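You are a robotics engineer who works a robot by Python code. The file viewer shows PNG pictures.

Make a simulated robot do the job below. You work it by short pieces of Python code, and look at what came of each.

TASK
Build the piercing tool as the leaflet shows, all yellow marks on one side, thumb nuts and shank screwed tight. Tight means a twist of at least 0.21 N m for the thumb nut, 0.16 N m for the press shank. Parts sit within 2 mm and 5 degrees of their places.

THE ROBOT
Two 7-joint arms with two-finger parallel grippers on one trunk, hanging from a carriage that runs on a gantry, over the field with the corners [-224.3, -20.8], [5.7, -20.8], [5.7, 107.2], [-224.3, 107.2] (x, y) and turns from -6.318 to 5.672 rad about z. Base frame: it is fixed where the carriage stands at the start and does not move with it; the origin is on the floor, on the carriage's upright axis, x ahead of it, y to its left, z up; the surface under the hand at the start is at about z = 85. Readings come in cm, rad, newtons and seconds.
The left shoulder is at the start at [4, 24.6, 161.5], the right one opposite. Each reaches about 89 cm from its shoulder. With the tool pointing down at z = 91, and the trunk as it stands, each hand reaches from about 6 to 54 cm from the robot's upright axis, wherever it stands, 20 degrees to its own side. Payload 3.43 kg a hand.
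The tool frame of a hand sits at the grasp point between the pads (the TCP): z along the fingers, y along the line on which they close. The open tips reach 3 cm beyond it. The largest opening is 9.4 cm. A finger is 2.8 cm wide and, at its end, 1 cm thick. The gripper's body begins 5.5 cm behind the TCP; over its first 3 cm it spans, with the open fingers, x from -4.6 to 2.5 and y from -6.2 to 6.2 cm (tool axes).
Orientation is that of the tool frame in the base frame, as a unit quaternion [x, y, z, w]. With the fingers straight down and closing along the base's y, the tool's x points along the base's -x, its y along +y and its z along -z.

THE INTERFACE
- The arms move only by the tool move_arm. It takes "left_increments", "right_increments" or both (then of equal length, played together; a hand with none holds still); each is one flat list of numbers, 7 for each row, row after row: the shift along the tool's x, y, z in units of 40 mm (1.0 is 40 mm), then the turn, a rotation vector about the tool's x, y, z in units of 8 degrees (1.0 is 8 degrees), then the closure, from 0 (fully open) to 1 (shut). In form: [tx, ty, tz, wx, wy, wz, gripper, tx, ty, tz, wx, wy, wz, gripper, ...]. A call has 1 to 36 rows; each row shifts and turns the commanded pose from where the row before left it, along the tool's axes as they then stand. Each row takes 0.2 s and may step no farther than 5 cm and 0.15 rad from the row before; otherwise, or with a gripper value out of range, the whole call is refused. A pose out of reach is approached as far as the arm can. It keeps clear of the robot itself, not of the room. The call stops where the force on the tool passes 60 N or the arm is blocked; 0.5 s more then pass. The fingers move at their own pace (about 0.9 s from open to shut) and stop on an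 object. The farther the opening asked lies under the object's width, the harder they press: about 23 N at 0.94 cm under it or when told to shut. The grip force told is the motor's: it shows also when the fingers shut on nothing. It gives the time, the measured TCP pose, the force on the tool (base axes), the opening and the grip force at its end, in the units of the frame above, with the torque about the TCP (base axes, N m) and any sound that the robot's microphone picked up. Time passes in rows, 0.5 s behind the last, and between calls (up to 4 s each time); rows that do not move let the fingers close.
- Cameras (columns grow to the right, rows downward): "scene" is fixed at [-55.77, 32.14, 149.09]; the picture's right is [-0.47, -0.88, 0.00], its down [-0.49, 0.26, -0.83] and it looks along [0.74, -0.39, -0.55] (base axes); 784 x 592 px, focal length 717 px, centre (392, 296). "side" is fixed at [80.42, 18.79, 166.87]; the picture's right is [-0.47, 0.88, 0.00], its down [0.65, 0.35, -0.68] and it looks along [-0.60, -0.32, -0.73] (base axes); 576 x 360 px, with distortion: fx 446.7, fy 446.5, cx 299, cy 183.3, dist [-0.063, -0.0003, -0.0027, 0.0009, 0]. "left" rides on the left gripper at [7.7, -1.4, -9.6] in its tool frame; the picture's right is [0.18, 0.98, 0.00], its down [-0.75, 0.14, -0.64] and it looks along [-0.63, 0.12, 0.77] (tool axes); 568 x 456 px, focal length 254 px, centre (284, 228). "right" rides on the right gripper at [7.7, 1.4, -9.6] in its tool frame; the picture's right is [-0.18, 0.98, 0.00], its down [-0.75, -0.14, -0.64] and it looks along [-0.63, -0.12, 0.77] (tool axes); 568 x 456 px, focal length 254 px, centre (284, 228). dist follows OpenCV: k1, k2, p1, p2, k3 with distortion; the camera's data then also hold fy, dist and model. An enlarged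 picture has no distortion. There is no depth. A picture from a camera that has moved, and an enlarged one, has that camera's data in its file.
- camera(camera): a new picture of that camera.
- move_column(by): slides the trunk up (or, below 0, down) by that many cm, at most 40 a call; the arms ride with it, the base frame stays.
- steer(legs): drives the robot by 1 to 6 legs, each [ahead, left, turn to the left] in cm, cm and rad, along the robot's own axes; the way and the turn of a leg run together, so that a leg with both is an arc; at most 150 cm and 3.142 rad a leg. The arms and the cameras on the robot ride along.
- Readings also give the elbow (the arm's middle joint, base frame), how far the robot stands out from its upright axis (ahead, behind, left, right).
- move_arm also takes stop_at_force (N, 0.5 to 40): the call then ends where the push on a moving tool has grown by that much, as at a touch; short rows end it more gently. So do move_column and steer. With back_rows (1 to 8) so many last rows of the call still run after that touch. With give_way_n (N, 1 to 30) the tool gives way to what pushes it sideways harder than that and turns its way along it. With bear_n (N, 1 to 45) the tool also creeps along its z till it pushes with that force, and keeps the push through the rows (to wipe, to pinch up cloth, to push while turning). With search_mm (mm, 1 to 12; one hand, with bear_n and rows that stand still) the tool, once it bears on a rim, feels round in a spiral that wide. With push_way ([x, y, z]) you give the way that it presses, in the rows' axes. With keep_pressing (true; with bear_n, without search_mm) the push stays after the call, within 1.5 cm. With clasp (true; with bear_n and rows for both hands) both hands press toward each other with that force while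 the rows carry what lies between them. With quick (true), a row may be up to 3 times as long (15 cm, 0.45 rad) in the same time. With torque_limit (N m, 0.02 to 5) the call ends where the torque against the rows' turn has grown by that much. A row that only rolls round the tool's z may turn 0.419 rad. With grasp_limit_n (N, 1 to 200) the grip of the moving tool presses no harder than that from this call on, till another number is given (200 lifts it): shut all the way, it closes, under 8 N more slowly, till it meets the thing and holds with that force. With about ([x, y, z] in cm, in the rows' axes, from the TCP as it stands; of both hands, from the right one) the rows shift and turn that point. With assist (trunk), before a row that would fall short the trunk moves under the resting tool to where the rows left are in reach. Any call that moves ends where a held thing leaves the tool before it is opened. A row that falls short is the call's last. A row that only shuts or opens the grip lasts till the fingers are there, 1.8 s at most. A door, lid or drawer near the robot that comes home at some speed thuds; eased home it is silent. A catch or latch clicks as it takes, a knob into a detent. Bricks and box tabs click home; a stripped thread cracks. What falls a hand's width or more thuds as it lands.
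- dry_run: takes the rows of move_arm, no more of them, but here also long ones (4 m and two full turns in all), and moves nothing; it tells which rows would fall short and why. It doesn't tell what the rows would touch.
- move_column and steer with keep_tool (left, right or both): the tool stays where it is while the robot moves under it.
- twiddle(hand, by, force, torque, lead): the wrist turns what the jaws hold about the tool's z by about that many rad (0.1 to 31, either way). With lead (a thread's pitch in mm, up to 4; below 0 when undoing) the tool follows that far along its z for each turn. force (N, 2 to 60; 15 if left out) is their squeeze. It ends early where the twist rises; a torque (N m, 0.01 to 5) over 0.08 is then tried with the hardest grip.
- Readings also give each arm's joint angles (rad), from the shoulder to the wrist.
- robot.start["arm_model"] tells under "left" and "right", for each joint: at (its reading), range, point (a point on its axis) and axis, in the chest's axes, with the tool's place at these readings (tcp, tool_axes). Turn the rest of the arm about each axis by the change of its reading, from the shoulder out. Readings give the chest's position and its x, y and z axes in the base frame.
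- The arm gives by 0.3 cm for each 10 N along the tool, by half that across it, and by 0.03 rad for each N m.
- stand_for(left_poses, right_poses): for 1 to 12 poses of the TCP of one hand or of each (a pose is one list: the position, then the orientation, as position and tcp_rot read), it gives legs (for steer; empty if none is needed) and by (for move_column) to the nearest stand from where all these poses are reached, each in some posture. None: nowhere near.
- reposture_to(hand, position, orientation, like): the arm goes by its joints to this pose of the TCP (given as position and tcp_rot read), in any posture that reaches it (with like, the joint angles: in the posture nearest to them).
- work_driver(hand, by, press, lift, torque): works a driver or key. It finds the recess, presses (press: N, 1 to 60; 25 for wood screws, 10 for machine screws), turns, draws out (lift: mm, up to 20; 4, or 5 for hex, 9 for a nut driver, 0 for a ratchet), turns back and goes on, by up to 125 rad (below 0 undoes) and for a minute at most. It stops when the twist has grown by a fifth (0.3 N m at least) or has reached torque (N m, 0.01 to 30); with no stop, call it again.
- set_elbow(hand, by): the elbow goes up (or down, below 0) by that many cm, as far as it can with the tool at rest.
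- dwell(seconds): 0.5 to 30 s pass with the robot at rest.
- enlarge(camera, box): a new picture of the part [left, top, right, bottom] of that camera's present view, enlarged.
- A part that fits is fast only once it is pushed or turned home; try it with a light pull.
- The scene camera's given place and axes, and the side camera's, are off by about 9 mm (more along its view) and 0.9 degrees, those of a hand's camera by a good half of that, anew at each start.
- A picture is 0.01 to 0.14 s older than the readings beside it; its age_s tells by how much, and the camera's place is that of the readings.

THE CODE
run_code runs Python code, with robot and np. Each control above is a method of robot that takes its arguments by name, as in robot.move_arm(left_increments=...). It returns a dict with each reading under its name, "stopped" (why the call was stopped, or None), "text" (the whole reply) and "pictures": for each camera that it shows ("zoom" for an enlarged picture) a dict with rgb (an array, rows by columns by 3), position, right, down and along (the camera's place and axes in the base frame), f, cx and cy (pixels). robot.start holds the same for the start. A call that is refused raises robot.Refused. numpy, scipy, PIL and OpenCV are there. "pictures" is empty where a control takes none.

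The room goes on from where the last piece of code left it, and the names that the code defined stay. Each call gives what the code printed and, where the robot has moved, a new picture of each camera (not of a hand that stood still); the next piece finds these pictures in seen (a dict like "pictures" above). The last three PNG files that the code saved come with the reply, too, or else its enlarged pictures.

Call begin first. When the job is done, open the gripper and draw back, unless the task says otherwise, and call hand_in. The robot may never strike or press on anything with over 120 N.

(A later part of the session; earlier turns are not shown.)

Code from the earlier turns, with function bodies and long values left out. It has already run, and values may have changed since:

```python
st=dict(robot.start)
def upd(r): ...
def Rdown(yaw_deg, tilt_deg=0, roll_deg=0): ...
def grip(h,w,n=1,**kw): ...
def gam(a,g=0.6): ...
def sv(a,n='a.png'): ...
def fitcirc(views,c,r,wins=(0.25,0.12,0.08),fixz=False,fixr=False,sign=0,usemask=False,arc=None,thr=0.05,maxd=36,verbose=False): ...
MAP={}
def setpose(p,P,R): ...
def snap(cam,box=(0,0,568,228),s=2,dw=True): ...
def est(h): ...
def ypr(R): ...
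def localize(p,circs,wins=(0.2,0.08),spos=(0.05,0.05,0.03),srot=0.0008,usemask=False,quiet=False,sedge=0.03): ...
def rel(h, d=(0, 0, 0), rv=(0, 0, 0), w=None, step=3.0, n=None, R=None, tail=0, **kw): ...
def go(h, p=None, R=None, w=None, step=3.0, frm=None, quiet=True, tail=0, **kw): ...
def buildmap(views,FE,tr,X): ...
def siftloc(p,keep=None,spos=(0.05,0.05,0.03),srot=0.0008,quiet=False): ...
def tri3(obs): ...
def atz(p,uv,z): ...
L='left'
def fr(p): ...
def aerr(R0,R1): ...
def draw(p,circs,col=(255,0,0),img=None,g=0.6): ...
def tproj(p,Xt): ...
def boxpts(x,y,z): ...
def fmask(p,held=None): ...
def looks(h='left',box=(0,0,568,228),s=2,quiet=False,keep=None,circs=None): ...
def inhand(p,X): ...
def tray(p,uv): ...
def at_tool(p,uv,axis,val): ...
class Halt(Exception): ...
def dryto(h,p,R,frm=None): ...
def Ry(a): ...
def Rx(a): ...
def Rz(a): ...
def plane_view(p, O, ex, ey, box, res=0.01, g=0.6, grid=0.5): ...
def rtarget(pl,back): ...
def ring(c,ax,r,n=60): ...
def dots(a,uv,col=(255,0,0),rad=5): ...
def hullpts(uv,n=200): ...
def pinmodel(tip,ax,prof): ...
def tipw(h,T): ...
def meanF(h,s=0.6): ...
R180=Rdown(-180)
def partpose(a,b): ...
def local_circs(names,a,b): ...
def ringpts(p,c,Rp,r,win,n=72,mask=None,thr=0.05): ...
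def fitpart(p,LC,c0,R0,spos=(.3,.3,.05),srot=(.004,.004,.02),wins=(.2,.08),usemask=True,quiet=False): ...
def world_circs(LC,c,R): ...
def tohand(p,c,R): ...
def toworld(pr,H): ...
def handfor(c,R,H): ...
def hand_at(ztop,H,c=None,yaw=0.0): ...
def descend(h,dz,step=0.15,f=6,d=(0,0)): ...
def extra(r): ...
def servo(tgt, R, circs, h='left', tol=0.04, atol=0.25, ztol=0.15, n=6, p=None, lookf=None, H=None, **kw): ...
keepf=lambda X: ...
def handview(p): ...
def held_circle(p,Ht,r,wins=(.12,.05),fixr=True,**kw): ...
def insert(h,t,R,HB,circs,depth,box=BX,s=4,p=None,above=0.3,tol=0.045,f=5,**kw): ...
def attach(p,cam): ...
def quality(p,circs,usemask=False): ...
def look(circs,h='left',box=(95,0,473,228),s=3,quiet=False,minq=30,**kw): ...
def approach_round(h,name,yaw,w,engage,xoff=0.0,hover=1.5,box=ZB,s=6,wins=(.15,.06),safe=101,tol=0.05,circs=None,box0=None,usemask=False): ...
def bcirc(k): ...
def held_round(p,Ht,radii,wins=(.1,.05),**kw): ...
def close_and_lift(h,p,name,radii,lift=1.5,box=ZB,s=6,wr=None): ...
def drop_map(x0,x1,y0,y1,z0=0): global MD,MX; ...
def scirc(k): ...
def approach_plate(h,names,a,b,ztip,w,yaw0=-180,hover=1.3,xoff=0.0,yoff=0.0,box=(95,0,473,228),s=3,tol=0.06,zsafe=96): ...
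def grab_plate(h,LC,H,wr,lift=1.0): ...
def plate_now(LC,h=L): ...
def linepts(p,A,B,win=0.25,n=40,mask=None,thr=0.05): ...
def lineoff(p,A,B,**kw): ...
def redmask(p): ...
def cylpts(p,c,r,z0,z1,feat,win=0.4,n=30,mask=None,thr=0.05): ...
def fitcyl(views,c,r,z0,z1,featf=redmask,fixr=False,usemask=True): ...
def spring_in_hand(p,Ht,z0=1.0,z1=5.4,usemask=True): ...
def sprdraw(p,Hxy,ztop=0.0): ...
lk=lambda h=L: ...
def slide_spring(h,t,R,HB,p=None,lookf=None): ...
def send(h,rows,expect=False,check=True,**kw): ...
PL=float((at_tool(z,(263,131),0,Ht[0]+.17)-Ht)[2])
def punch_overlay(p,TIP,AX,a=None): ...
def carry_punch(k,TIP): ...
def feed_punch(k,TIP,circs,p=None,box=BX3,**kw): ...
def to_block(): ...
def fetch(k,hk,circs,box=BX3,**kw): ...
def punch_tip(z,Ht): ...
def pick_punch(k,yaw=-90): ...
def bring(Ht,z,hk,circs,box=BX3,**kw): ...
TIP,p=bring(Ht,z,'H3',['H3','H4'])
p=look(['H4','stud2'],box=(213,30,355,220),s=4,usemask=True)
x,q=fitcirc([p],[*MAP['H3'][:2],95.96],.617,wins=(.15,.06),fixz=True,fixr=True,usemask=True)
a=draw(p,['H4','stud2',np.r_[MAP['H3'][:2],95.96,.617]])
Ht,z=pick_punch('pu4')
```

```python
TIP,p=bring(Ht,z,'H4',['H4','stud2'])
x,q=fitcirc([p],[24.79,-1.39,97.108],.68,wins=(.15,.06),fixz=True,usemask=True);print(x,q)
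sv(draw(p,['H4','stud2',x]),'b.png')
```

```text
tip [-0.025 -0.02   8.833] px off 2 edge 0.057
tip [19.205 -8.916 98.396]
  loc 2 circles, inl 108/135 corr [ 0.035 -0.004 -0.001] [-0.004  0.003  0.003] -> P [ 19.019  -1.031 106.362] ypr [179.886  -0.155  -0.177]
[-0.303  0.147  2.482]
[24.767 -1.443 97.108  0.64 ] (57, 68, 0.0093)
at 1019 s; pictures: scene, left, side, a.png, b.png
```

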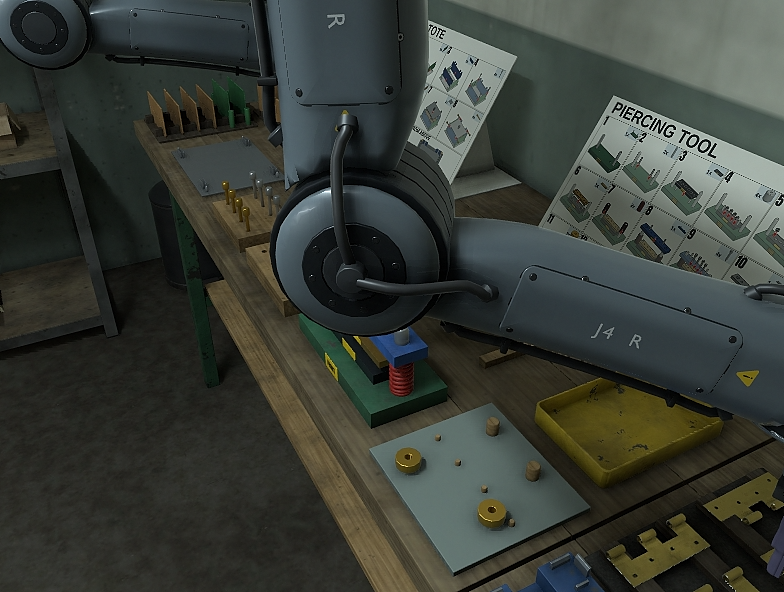

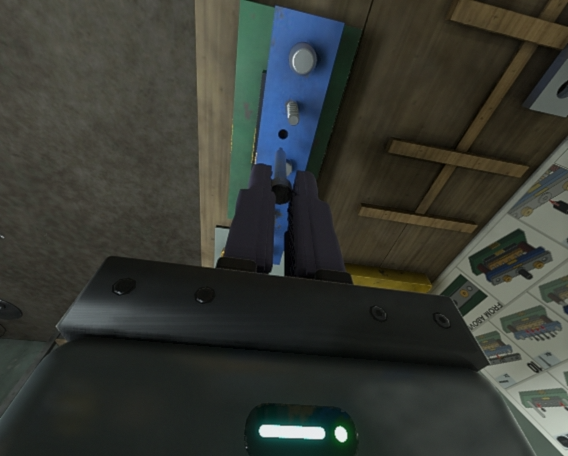

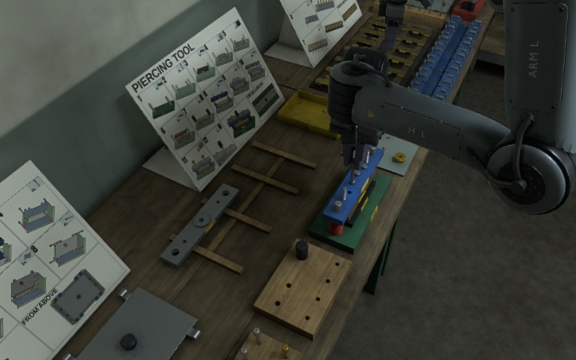

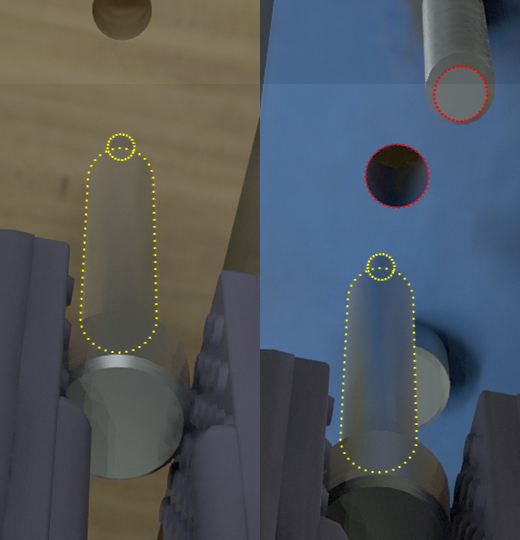

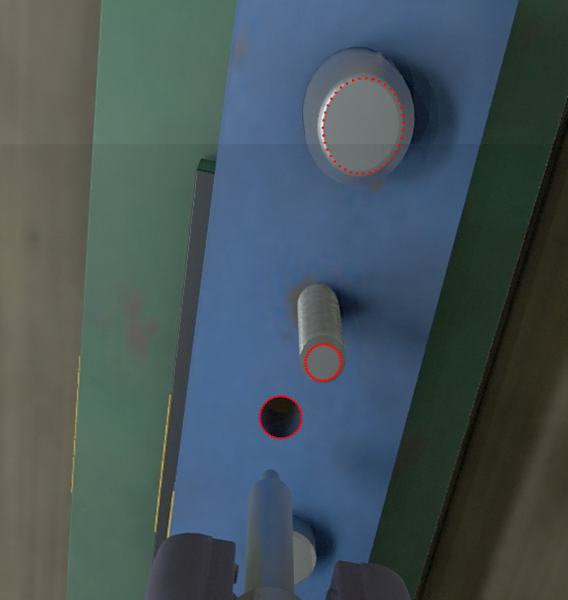

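```python
MAP['p2t']=x.copy()
togo,p=feed_punch('H4',TIP,['p2t','stud2'],p,box=(213,30,355,220))
sv(draw(p,['p2t','stud2']))
```

```text
servo err [ 0.303 -0.147 -1.982] [-0.177 -0.154  0.114]
   servo err [-0.039  0.084 -0.009] [-0.173 -0.163  0.093]
   servo err [-0.049  0.093 -0.014] [-0.17  -0.124  0.095]
   servo err [-0.001 -0.046  0.009] [-0.211 -0.148  0.099]
  down: stop False P [ 19.47   -1.152 102.047] ypr [179.953  -0.135  -0.126] F [-0.1  0.8  0. ] T [-0.01, 0.0, 0.01]
   tip [ 0.092  0.036 -1.852] to go 3.83
  down: stop False P [ 19.401  -1.126 100.249] ypr [179.951  -0.143  -0.223] F [-0.9  0.3 -0.5] T [0.0, -0.01, 0.0]
   tip [ 0.05   0.044 -3.604] to go 2.08
  down: stop False P [19.332 -1.145 99.072] ypr [179.939  -0.12   -0.203] F [-0.1  0.  -0.4] T [-0.01, -0.02, -0.01]
   tip [ 0.001  0.035 -4.816] to go 0.87
   >> stopped in row 7 (left hand): the force on the t
  down: stop True P [19.402 -1.1   98.772] ypr [179.853  -0.137  -0.239] F [-0.3 -0.6 -0.1] T [0.0, 0.03, 0.02]
   tip [ 0.001  0.069 -5.1  ] to go 0.59
at 1037 s; pictures: scene, left, side, a.png
```

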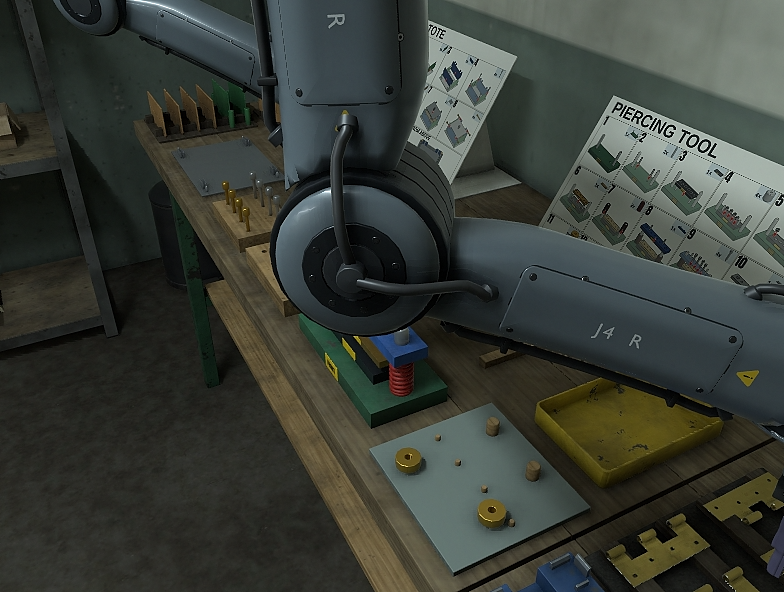

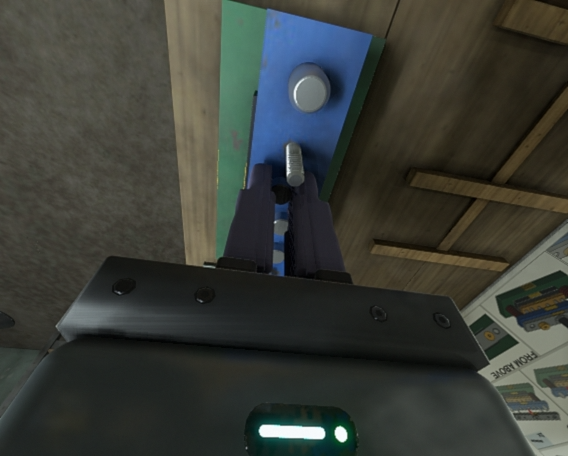

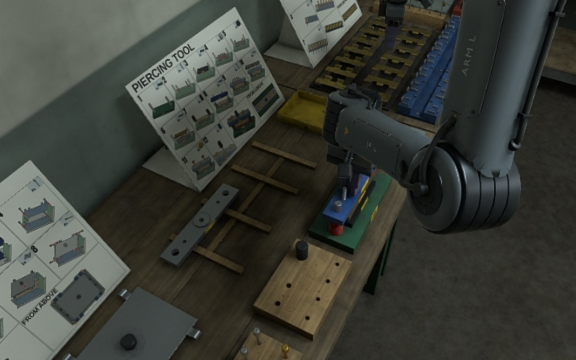

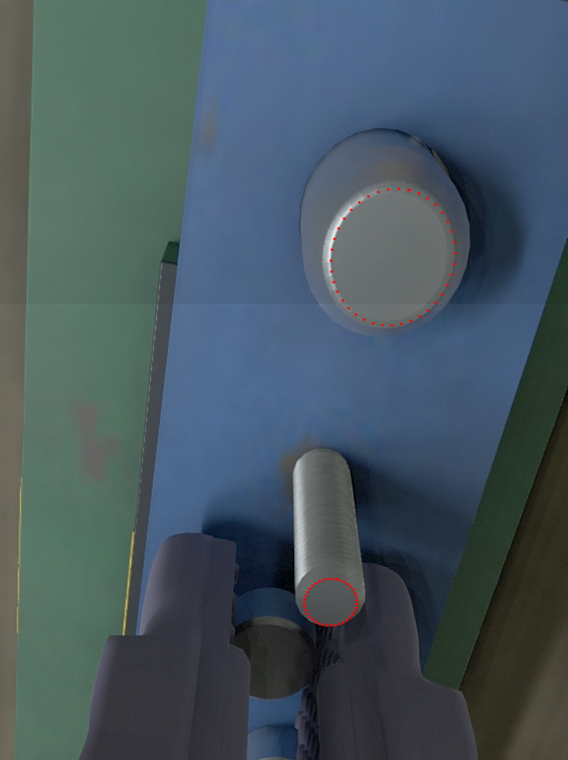

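```python
r,P,Rt=descend(L,0.5,0.06,f=4,d=(-0.02,-0.06))
print(r['text'][:400])
p=look(['p2t','stud2'],box=(213,30,355,220),s=4,usemask=True)
b=p['P']+p['Rt'].apply(TIP);print(b-MAP['H4'][:3], b[2]-(MAP['H4'][2]-(PL-.9)))
sv(draw(p,['p2t','stud2']))
```

```text
down: stop False P [19.338 -1.17  98.304] ypr [179.899  -0.133  -0.199] F [ 0.1  0.3 -0.2] T [0.02, 0.01, 0.01]
t: 1039.2
left_position: [19.41, -1.01, 98.35]
left_tcp_rot: [1.0, -0.001, 0.0, -0.002]
left_ft_force: [-0.2, -0.3, -0.5]
left_wrist_torque: [-0.03, -0.01, 0.0]
left_grip_width: 1.26
left_gripper_force: 22.7
left_joint angles: [-0.201, 0.501, -0.698, 1.765, -0.698, -1.196, -0.099]
left_elbow: [43.75, 19.62, 131.2]
right_position: [-39.96, -13.77, 100.18]
right_tcp_rot: [0.576, 0.818, -0.003, 0.001
  loc 1 circles, inl 52/63 corr [-0.022  0.005 -0.005] [0.    0.001 0.   ] -> P [19.314 -1.165 98.298] ypr [179.902  -0.129  -0.197]
[-0.005  0.016 -5.582] 0.10373663784940845
at 1040 s; pictures: scene, left, side, a.png
```

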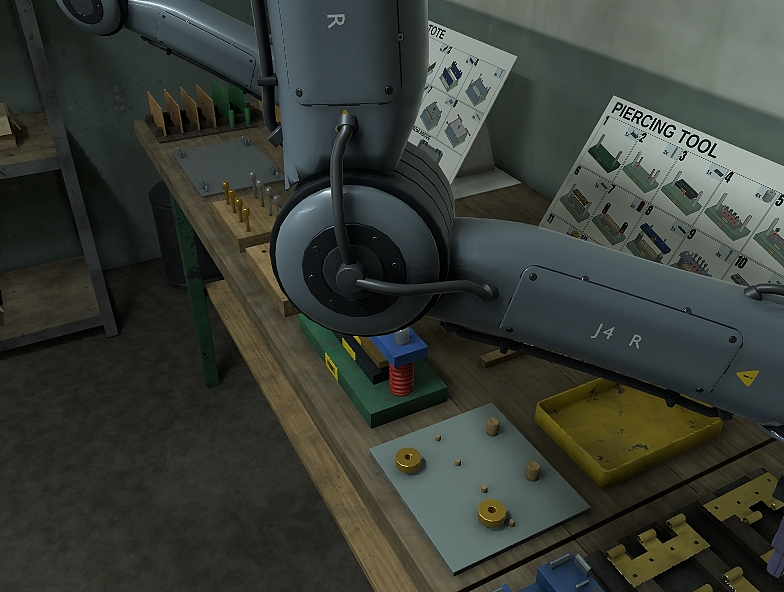

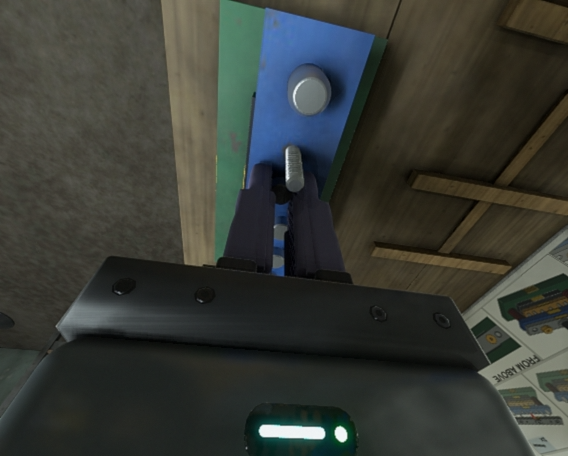

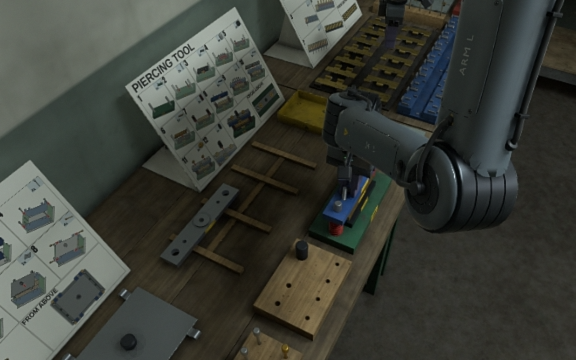

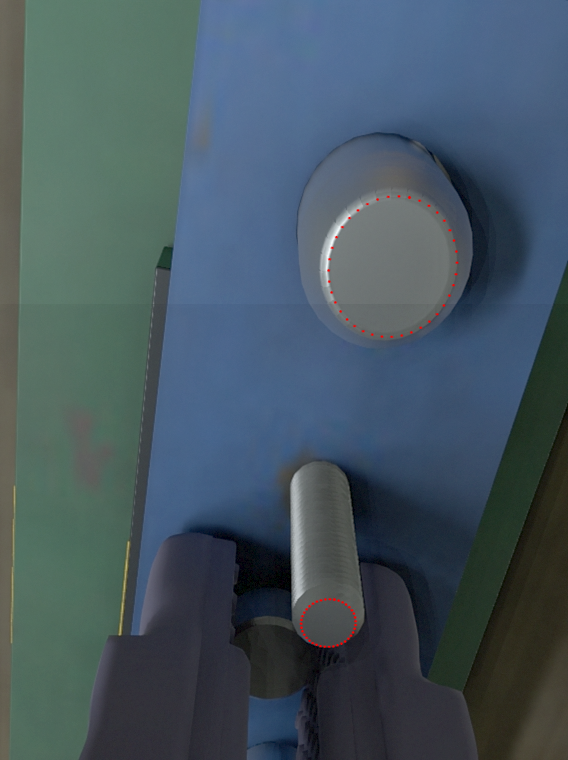

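```python
grip(L,2.2,2); rel(L,(0,0,1.5),step=.5,stop_at_force=3)
rel(L,(0,0,3.5),step=1,stop_at_force=4)
V=[]
go(L,[9.5,-1.4,104],R180); V.append(looks(L,box=(95,0,473,228),s=3))
go(L,[15,-6.5,104],Rdown(-100)); V.append(looks(L,box=(60,0,500,228),s=3))
for k in ('H1','H2','H3','H4'):
    print(k,MAP[k][:2],fitcirc(V,[*MAP[k][:2],95.97],.617,wins=(.15,.06),fixr=True,usemask=True))
for c in ([8.78,-1.4,98.654],[21.567,-1.43,98.654]):
    print(fitcirc(V,c,.295,wins=(.15,.06),fixr=True,fixz=True,usemask=True))
C4=[np.r_[MAP[k][:2],95.97,.617] for k in ('H1','H2','H3','H4')]+[np.array([8.78,-1.4,98.654,.295]),MAP['stud2']]
sv(draw(V[0],C4));sv(draw(V[1],C4),'b.png')
```

```text
sift 25 med 0.29 corr [-0.01   0.087  0.042] [-0.001 -0.    -0.036] -> P [  9.336  -1.48  103.932] ypr [179.952  -0.092  -0.205]
  sift 146 med 0.43 corr [ 0.014 -0.016  0.062] [-0.01  -0.02  -0.061] -> P [ 15.106  -6.35  104.125] ypr [-99.849  -0.329   0.02 ]
H1 [11.084 -1.117] (array([11.298, -1.064, 96.773,  0.617]), (95, 124, 0.013))
H2 [13.78  -1.721] (array([13.862, -1.638, 96.756,  0.617]), (92, 121, 0.0132))
H3 [16.576 -1.726] (array([16.529, -1.604, 96.795,  0.617]), (85, 120, 0.0141))
H4 [19.273 -1.131] (array([18.824, -0.87 , 98.024,  0.617]), (64, 72, 0.0018))
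(array([ 8.774, -1.412, 98.654,  0.295]), (81, 109, 0.0096))
(array([21.576, -1.415, 98.654,  0.295]), (39, 46, 0.0162))
at 1049 s; pictures: scene, left, side, a.png, b.png
```

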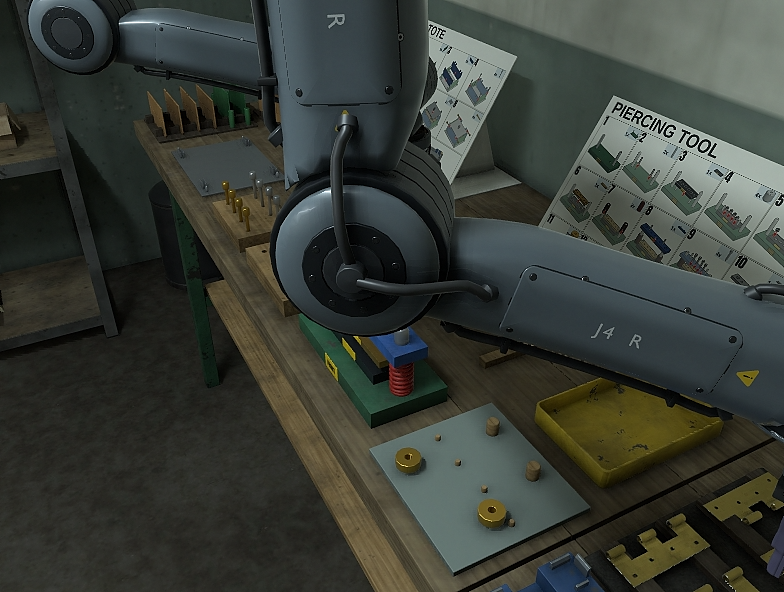

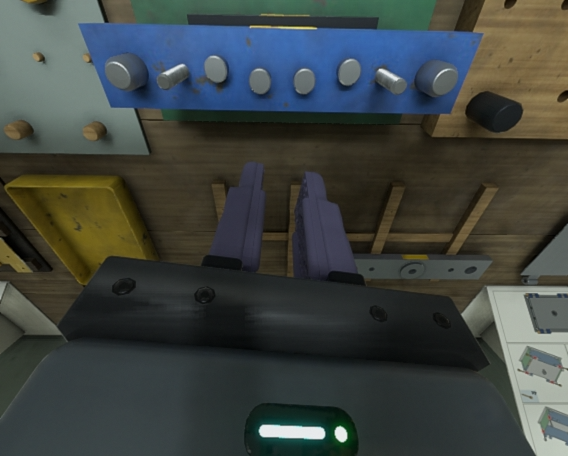

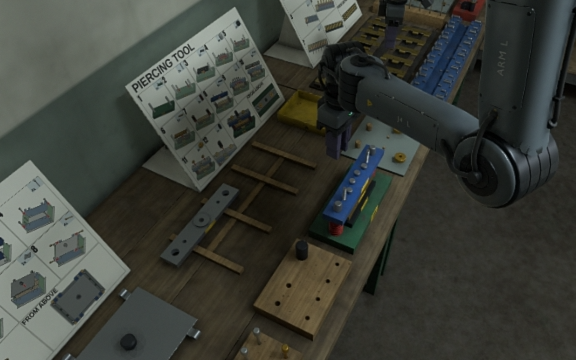

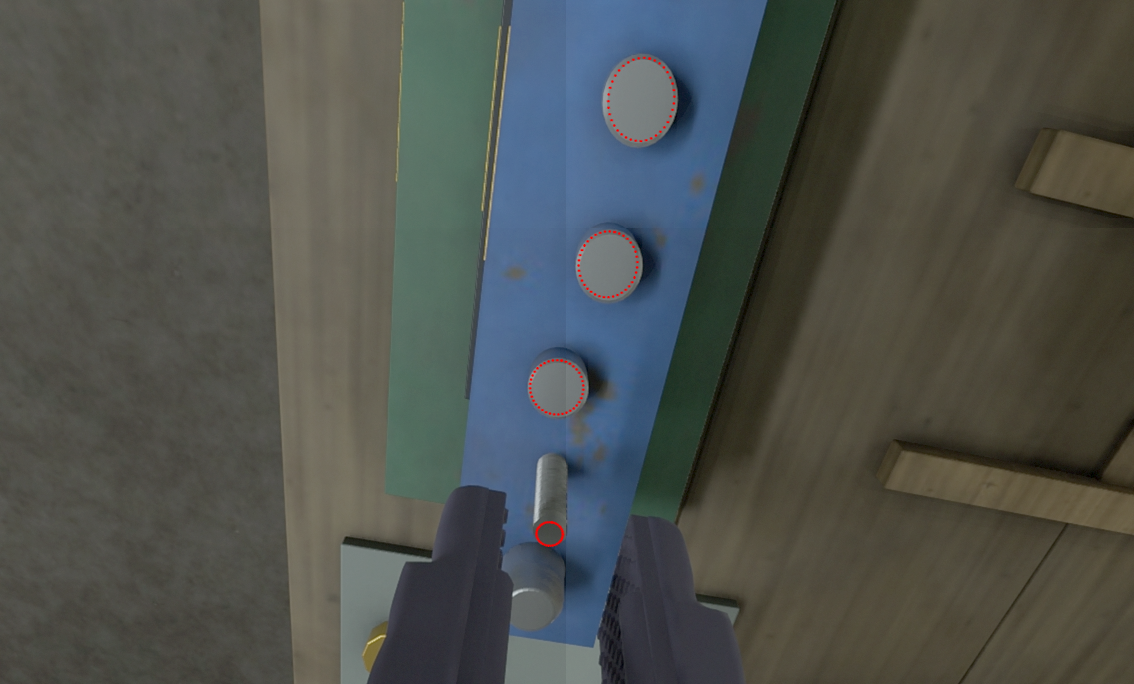

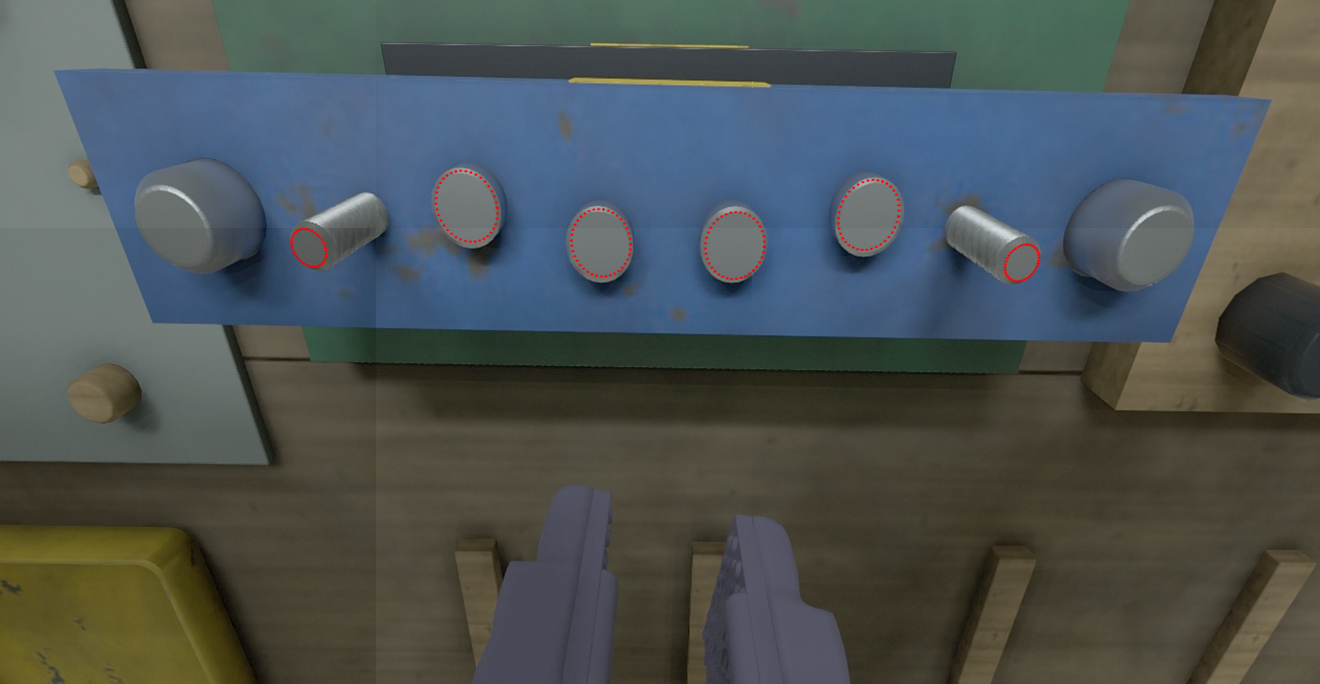

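```python
for k in ('H1','H2','H3','H4'):
    print(k,MAP[k][:2],fitcirc(V,[*MAP[k][:2],95.92],.7,wins=(.06,.04),fixr=True,usemask=True))
z=robot.enlarge(camera='side',box=[125,5,295,195])['pictures']['zoom'];sv(gam(z['rgb'],.7))
```

```text
H1 [11.084 -1.117] (array([11.06 , -1.153, 95.943,  0.7  ]), (137, 142, 0.0036))
H2 [13.78  -1.721] (array([13.744, -1.755, 95.951,  0.7  ]), (144, 144, 0.0018))
H3 [16.576 -1.726] (array([16.55 , -1.712, 95.951,  0.7  ]), (144, 144, 0.002))
H4 [19.273 -1.131] (array([19.321, -1.185, 95.87 ,  0.7  ]), (72, 72, 0.0021))
at 1049 s; pictures: a.png
```

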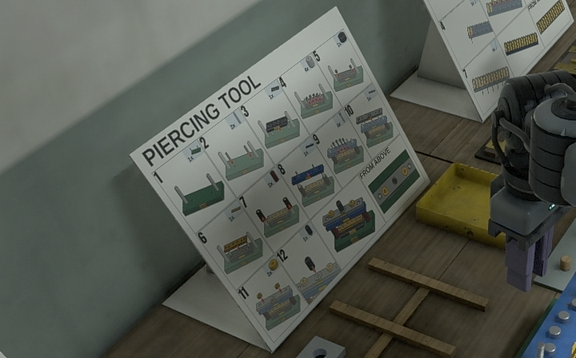

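```python
MAP['stud1']=np.array([8.774,-1.412,98.654,.295])
go(L,[35,-10,104],Rdown(-100))
upd(robot.move_column(by=-6,keep_tool='both'));print(st['chest position'])
go(L,[36,-20,101],Rdown(-150),w=6.2)
go(L,[36.14,-29.35,98],R180)
p1=looks(L)
MAP['gr2']=np.array([42.53,-29.36,87.39,.469]);MAP['gr_b']=np.array([45.72,-29.36,87.38,.928])
for k in ('grc','gr2','gr_b'):
    print(k,fitcirc([p1],MAP[k][:3],MAP[k][3],wins=(.25,.1,.05),fixz=True,usemask=True))
sv(draw(p1,['gr_a','gr1','grc','gr2','gr_b']))
```

```text
[4.73, 19.85, 156.77]
  sift 30 med 0.46 corr [-0.001  0.095  0.022] [0.005 0.001 0.015] -> P [ 35.973 -29.412  97.91 ] ypr [179.763  -0.181   0.026]
grc (array([ 36.136, -29.368,  87.78 ,   0.631]), (55, 55, 0.0029))
gr2 (array([ 42.516, -29.358,  87.39 ,   0.47 ]), (72, 72, 0.0029))
gr_b (None, None)
at 1056 s; pictures: scene, left, side, a.png
```

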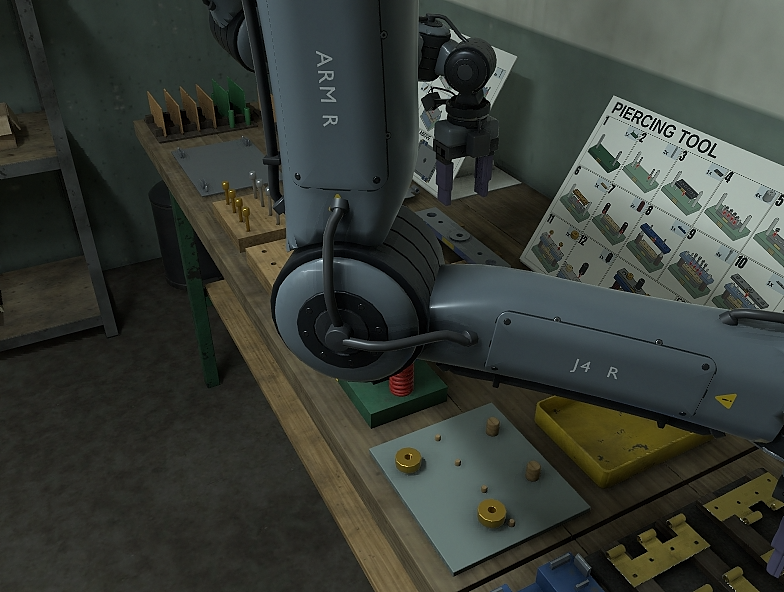

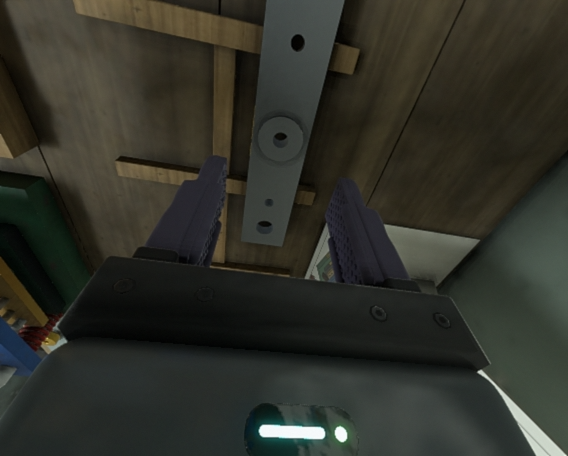

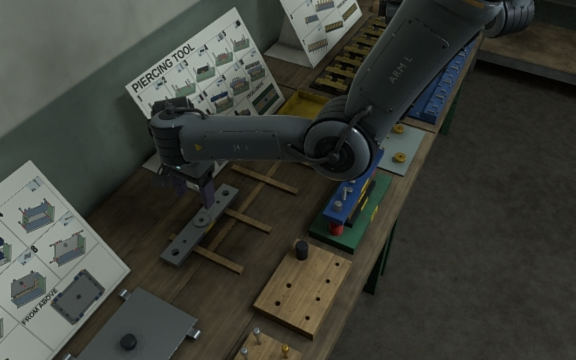

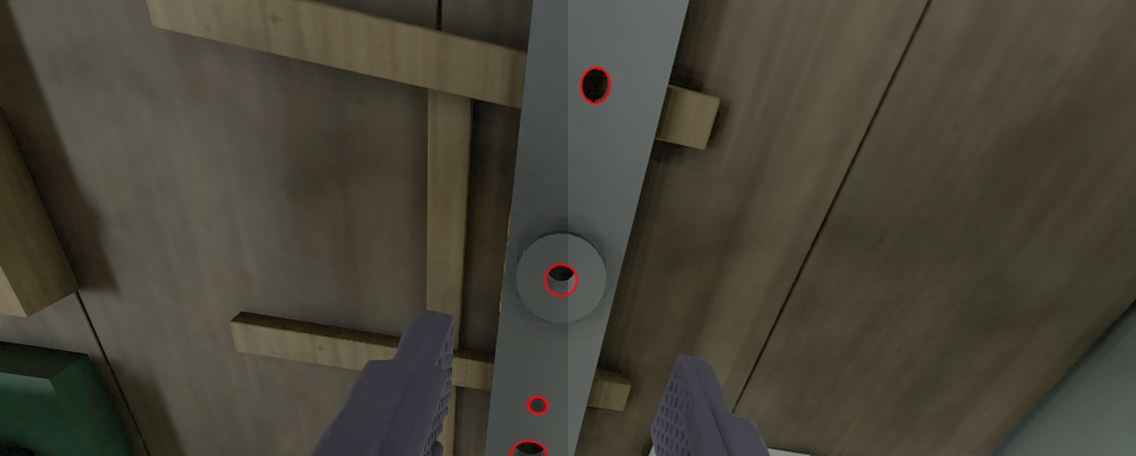

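```python
MAP['gr2']=np.array([42.516,-29.358,87.39,.47]);MAP['gr_b']=np.array([45.71,-29.36,87.38,.928]);MAP['grc']=np.array([36.136,-29.355,87.78,.63])
p=approach_plate(L,['grc','gr2'],'gr1','gr2',86.2,6.2,zsafe=95,hover=1.6)
c,yw=partpose('gr1','gr2');print(c,yw)
H=tohand(p,c,Rz(yw));print(H[0],np.degrees((H[1]*R180).as_rotvec()))
sv(draw(p,['grc','gr2']))
```

```text
loc 2 circles, inl 109/111 corr [-0.081  0.082 -0.015] [ 0.009  0.009 -0.008] -> P [ 36.01  -29.307  95.12 ] ypr [179.768  -0.18    0.033]
   servo err [-0.085 -0.086 -0.046] [ 0.044 -0.217  0.179]
   servo err [-0.045  0.011  0.049] [ 0.007 -0.232  0.171]
   servo err [-0.143 -0.094 -0.026] [-0.008 -0.186  0.176]
   servo err [ 0.051 -0.036 -0.013] [ 0.018 -0.185  0.179]
   servo err [-0.04   0.015 -0.013] [ 0.002 -0.149  0.172]
[ 36.133 -29.353  87.39 ] -0.04752029459761133
[-0.043 -0.014  1.822] [ 0.002  0.149 -0.172]
at 1066 s; pictures: scene, left, side, a.png
```

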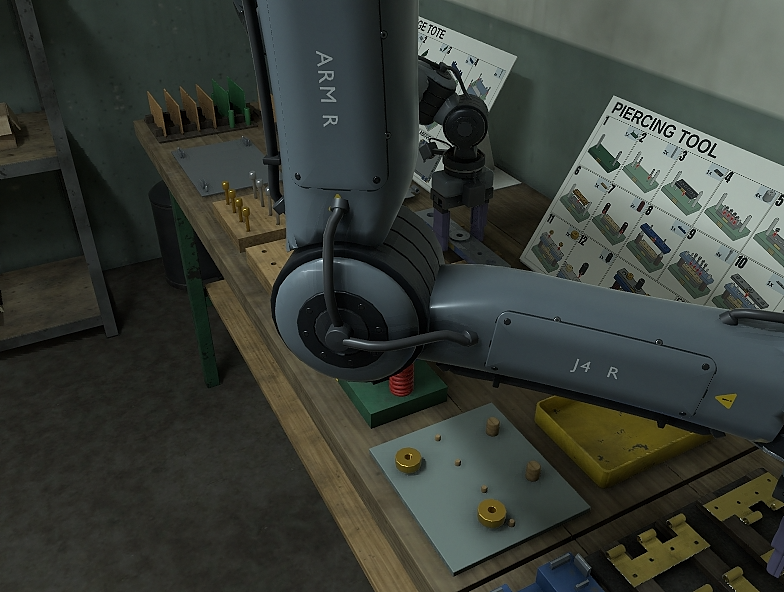

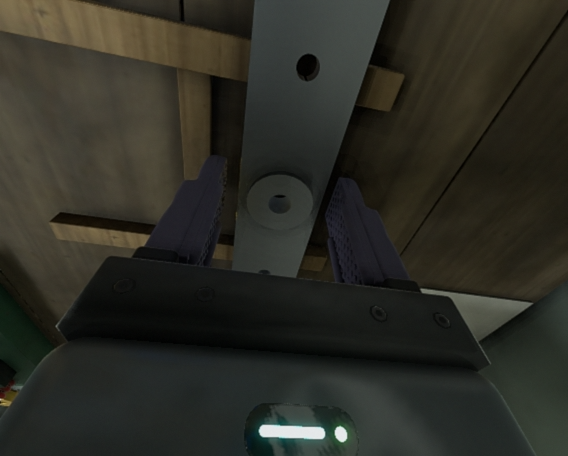

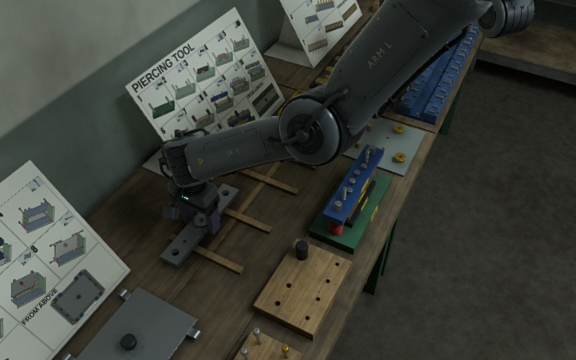

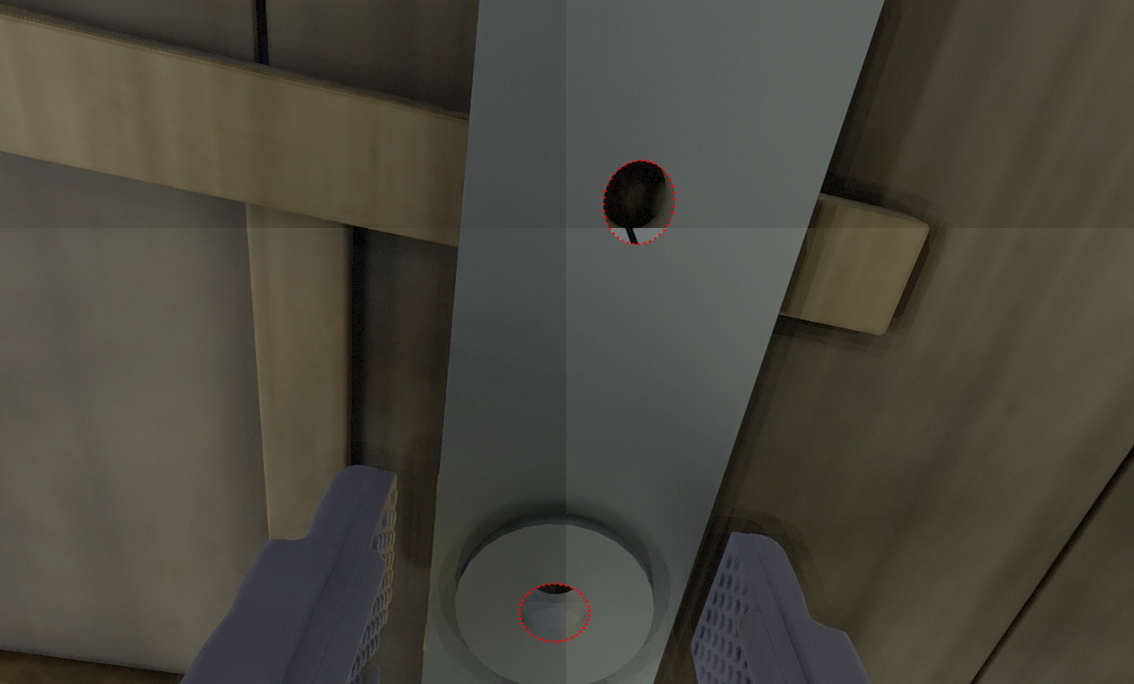

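```python
rel(L,(0,0,-0.4),R=p['Rt'],step=.2,stop_at_force=3)
p=look(['grc','gr2'],usemask=True)
H=tohand(p,c,Rz(yw));print(H[0],np.degrees((H[1]*R180).as_rotvec()))
LC=[np.array([6.383,0,0,.47]),np.array([0.003,0,.39,.63])]
H,a=grab_plate(L,LC,H,(4.2,4.8))
sv(a)
```

```text
loc 2 circles, inl 94/99 corr [-0.09   0.059 -0.019] [0.001 0.003 0.001] -> P [ 36.198 -29.379  88.779] ypr [179.796  -0.181   0.056]
[-0.06  -0.028  1.389] [ 0.056  0.181 -0.156]
left t 1068.0 p [ 36.18 -29.32  88.71] ypr [-179.771   -0.229    0.114] F [0.6, -1.5, 0.9] T [0.15, 0.23, 0.0] w 4.59 gf 23.2 stop None
  load [ -0.8   0.2 -10.3] [-0.02, -0.01, -0.01]
  part 2 circ inl 107/119 corr [ 0.054 -0.017  0.013] [-0.005 -0.013 -0.252]
  in hand [-0.006 -0.011  1.375] [0.051 0.195 0.096]
at 1071 s; pictures: scene, left, side, a.png
```

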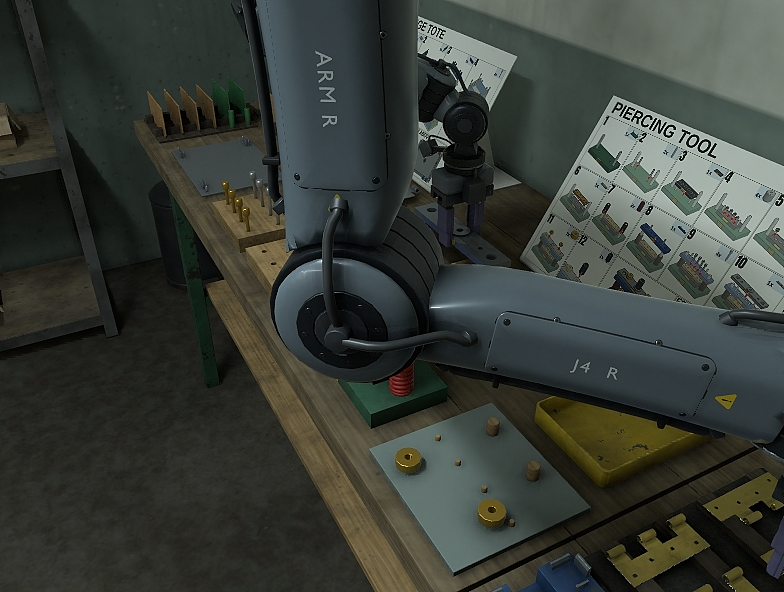

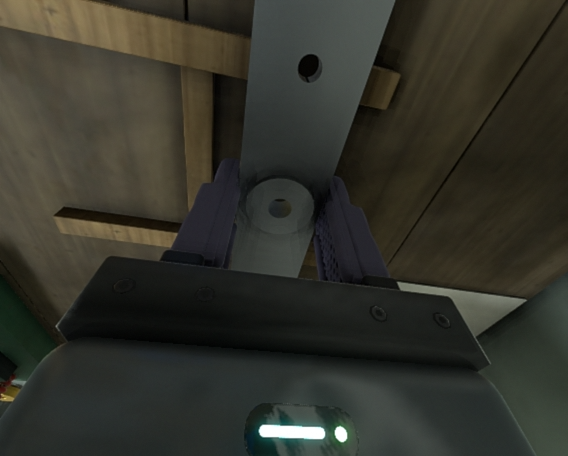

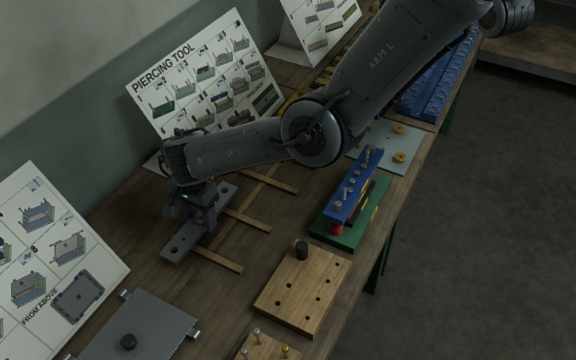

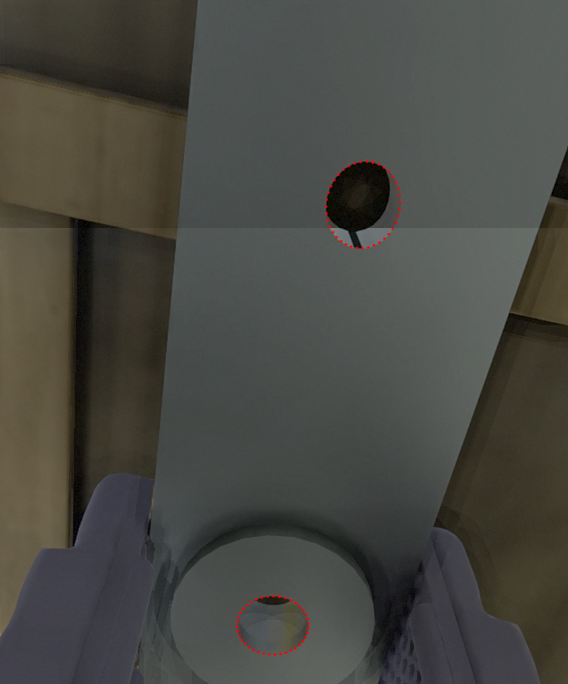

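```python
rel(L,(0,0,6),step=1.2)
go(L,[28,-18,101],R180,step=2)
go(L,[15.18,-9,102.4],R180,step=2)
p,cw,Rw=plate_now(LC)
H=tohand(p,cw,Rw);print('in hand',H[0],np.degrees((H[1]*R180).as_rotvec()))
print(st['chest position'])
sv(draw(p,world_circs(LC,cw,Rw)+['stud1','stud2','H3','H4']))
```

```text
plate [ 15.356  -8.782 100.802] [ 0.13  -0.244 -0.284] F [-1.0, 0.3, -10.2] T [-0.01, -0.05, 0.02]
in hand [-0.013 -0.011  1.378] [0.046 0.203 0.089]
[4.72, 19.87, 156.76]
at 1078 s; pictures: scene, left, side, a.png
```

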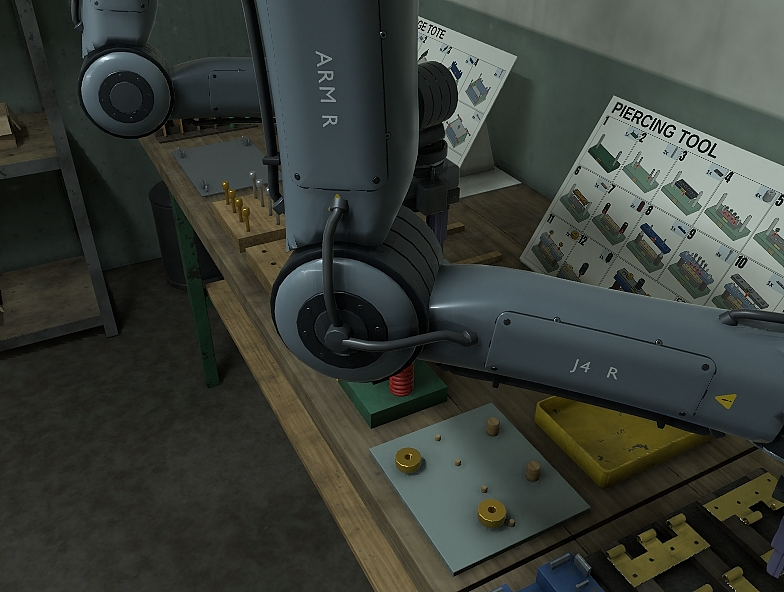

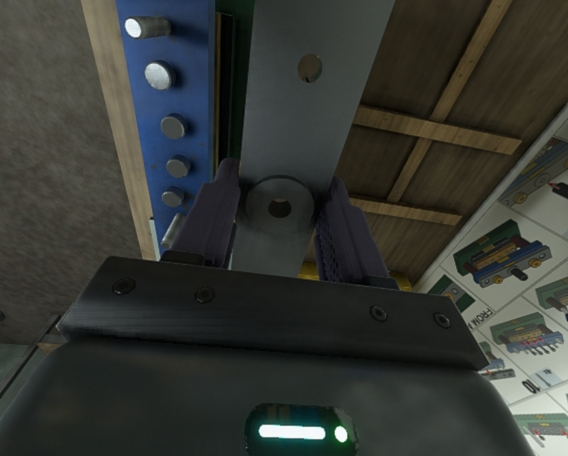

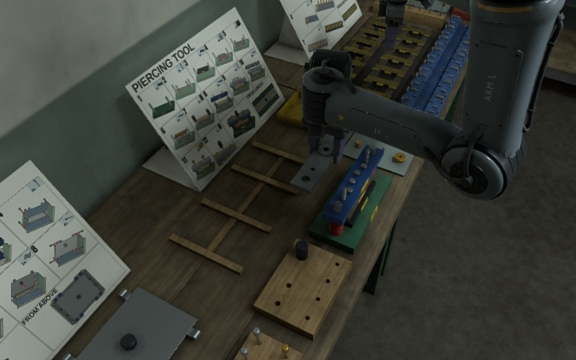

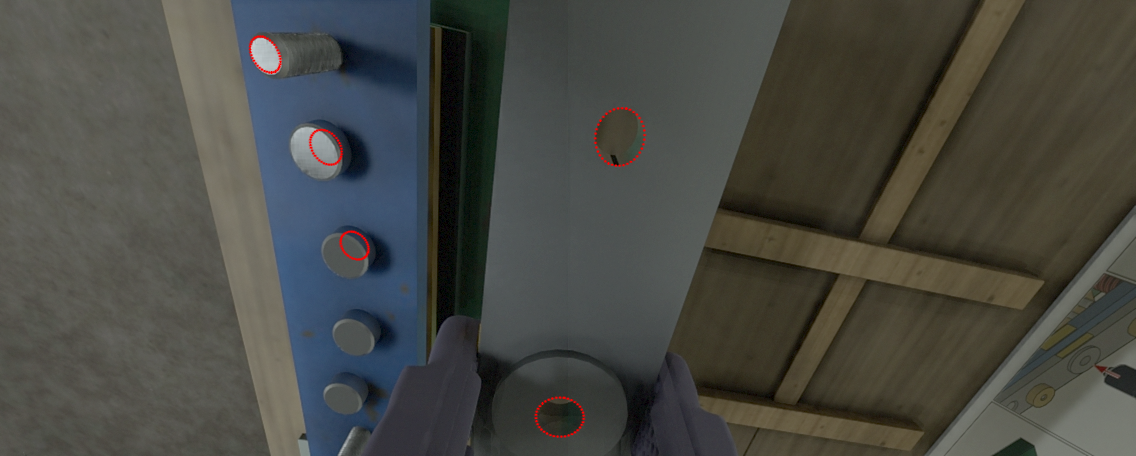

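```python
GC=np.array([15.18,-1.41]);gy=-0.04
Pt,Rt_=hand_at(100.5,H,GC,gy);print(Pt,ypr(Rt_))
print(dryto(L,Pt,Rt_));print(dryto(L,Pt-[0,0,3.5],Rt_))
go(L,Pt,Rt_,frm=fr(p),step=1.5,stop_at_force=5)
p=servo(Pt,Rt_,None,L,tol=0.06,atol=0.22,ztol=0.2,lookf=lambda:looks(L,quiet=False),n=5)
p,cw,Rw=plate_now(LC)
z=snap(L,(262,30,357,120),6,dw=False);setpose(z,*fr(p))
sv(draw(z,world_circs(LC,cw,Rw)+['stud2']))
```

```text
[ 15.198  -1.419 101.878] [-179.951   -0.203    0.046]
every row is in reach
every row is in reach
  sift 49 med 0.82 corr [-0.039  0.07  -0.012] [ 0.017  0.004 -0.042] -> P [ 15.147  -1.663 102.02 ] ypr [179.792   0.037  -0.123]
   servo err [ 0.051  0.243 -0.142] [-0.168  0.24   0.257]
  sift 39 med 0.42 corr [ 0.025  0.038 -0.004] [-0.004 -0.002  0.004] -> P [ 15.222  -1.272 101.843] ypr [-179.694   -0.188    0.337]
   servo err [-0.024 -0.147  0.036] [ 0.291  0.016 -0.258]
  sift 47 med 0.52 corr [ 0.044  0.035 -0.022] [ 0.01  -0.009  0.03 ] -> P [ 15.223  -1.469 101.825] ypr [179.814  -0.337  -0.158]
   servo err [-0.025  0.049  0.053] [-0.204 -0.134  0.236]
  sift 54 med 0.49 corr [-0.024  0.027 -0.033] [0.005 0.016 0.025] -> P [ 15.233  -1.47  101.967] ypr [-179.683   -0.325   -0.226]
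   servo err [-0.035  0.05  -0.089] [-0.272 -0.123 -0.267]
  sift 47 med 0.50 corr [-0.01   0.02  -0.047] [ 0.008 -0.004 -0.038] -> P [ 15.21   -1.279 101.833] ypr [179.937  -0.016   0.303]
   servo err [-0.012 -0.141  0.045] [0.257 0.187 0.112]
  sift 38 med 0.61 corr [-0.006  0.062 -0.042] [0.038 0.013 0.044] -> P [ 15.149  -1.412 101.898] ypr [179.961  -0.036   0.36 ]
   servo err [ 0.048 -0.007 -0.02 ] [0.314 0.167 0.087]
  plate [ 15.144  -1.383 100.56 ] [-0.298 -0.146 -0.197] F [-0.1, 1.0, -10.3] T [-0.01, -0.01, -0.02]
at 1089 s; pictures: scene, left, side, a.png
```

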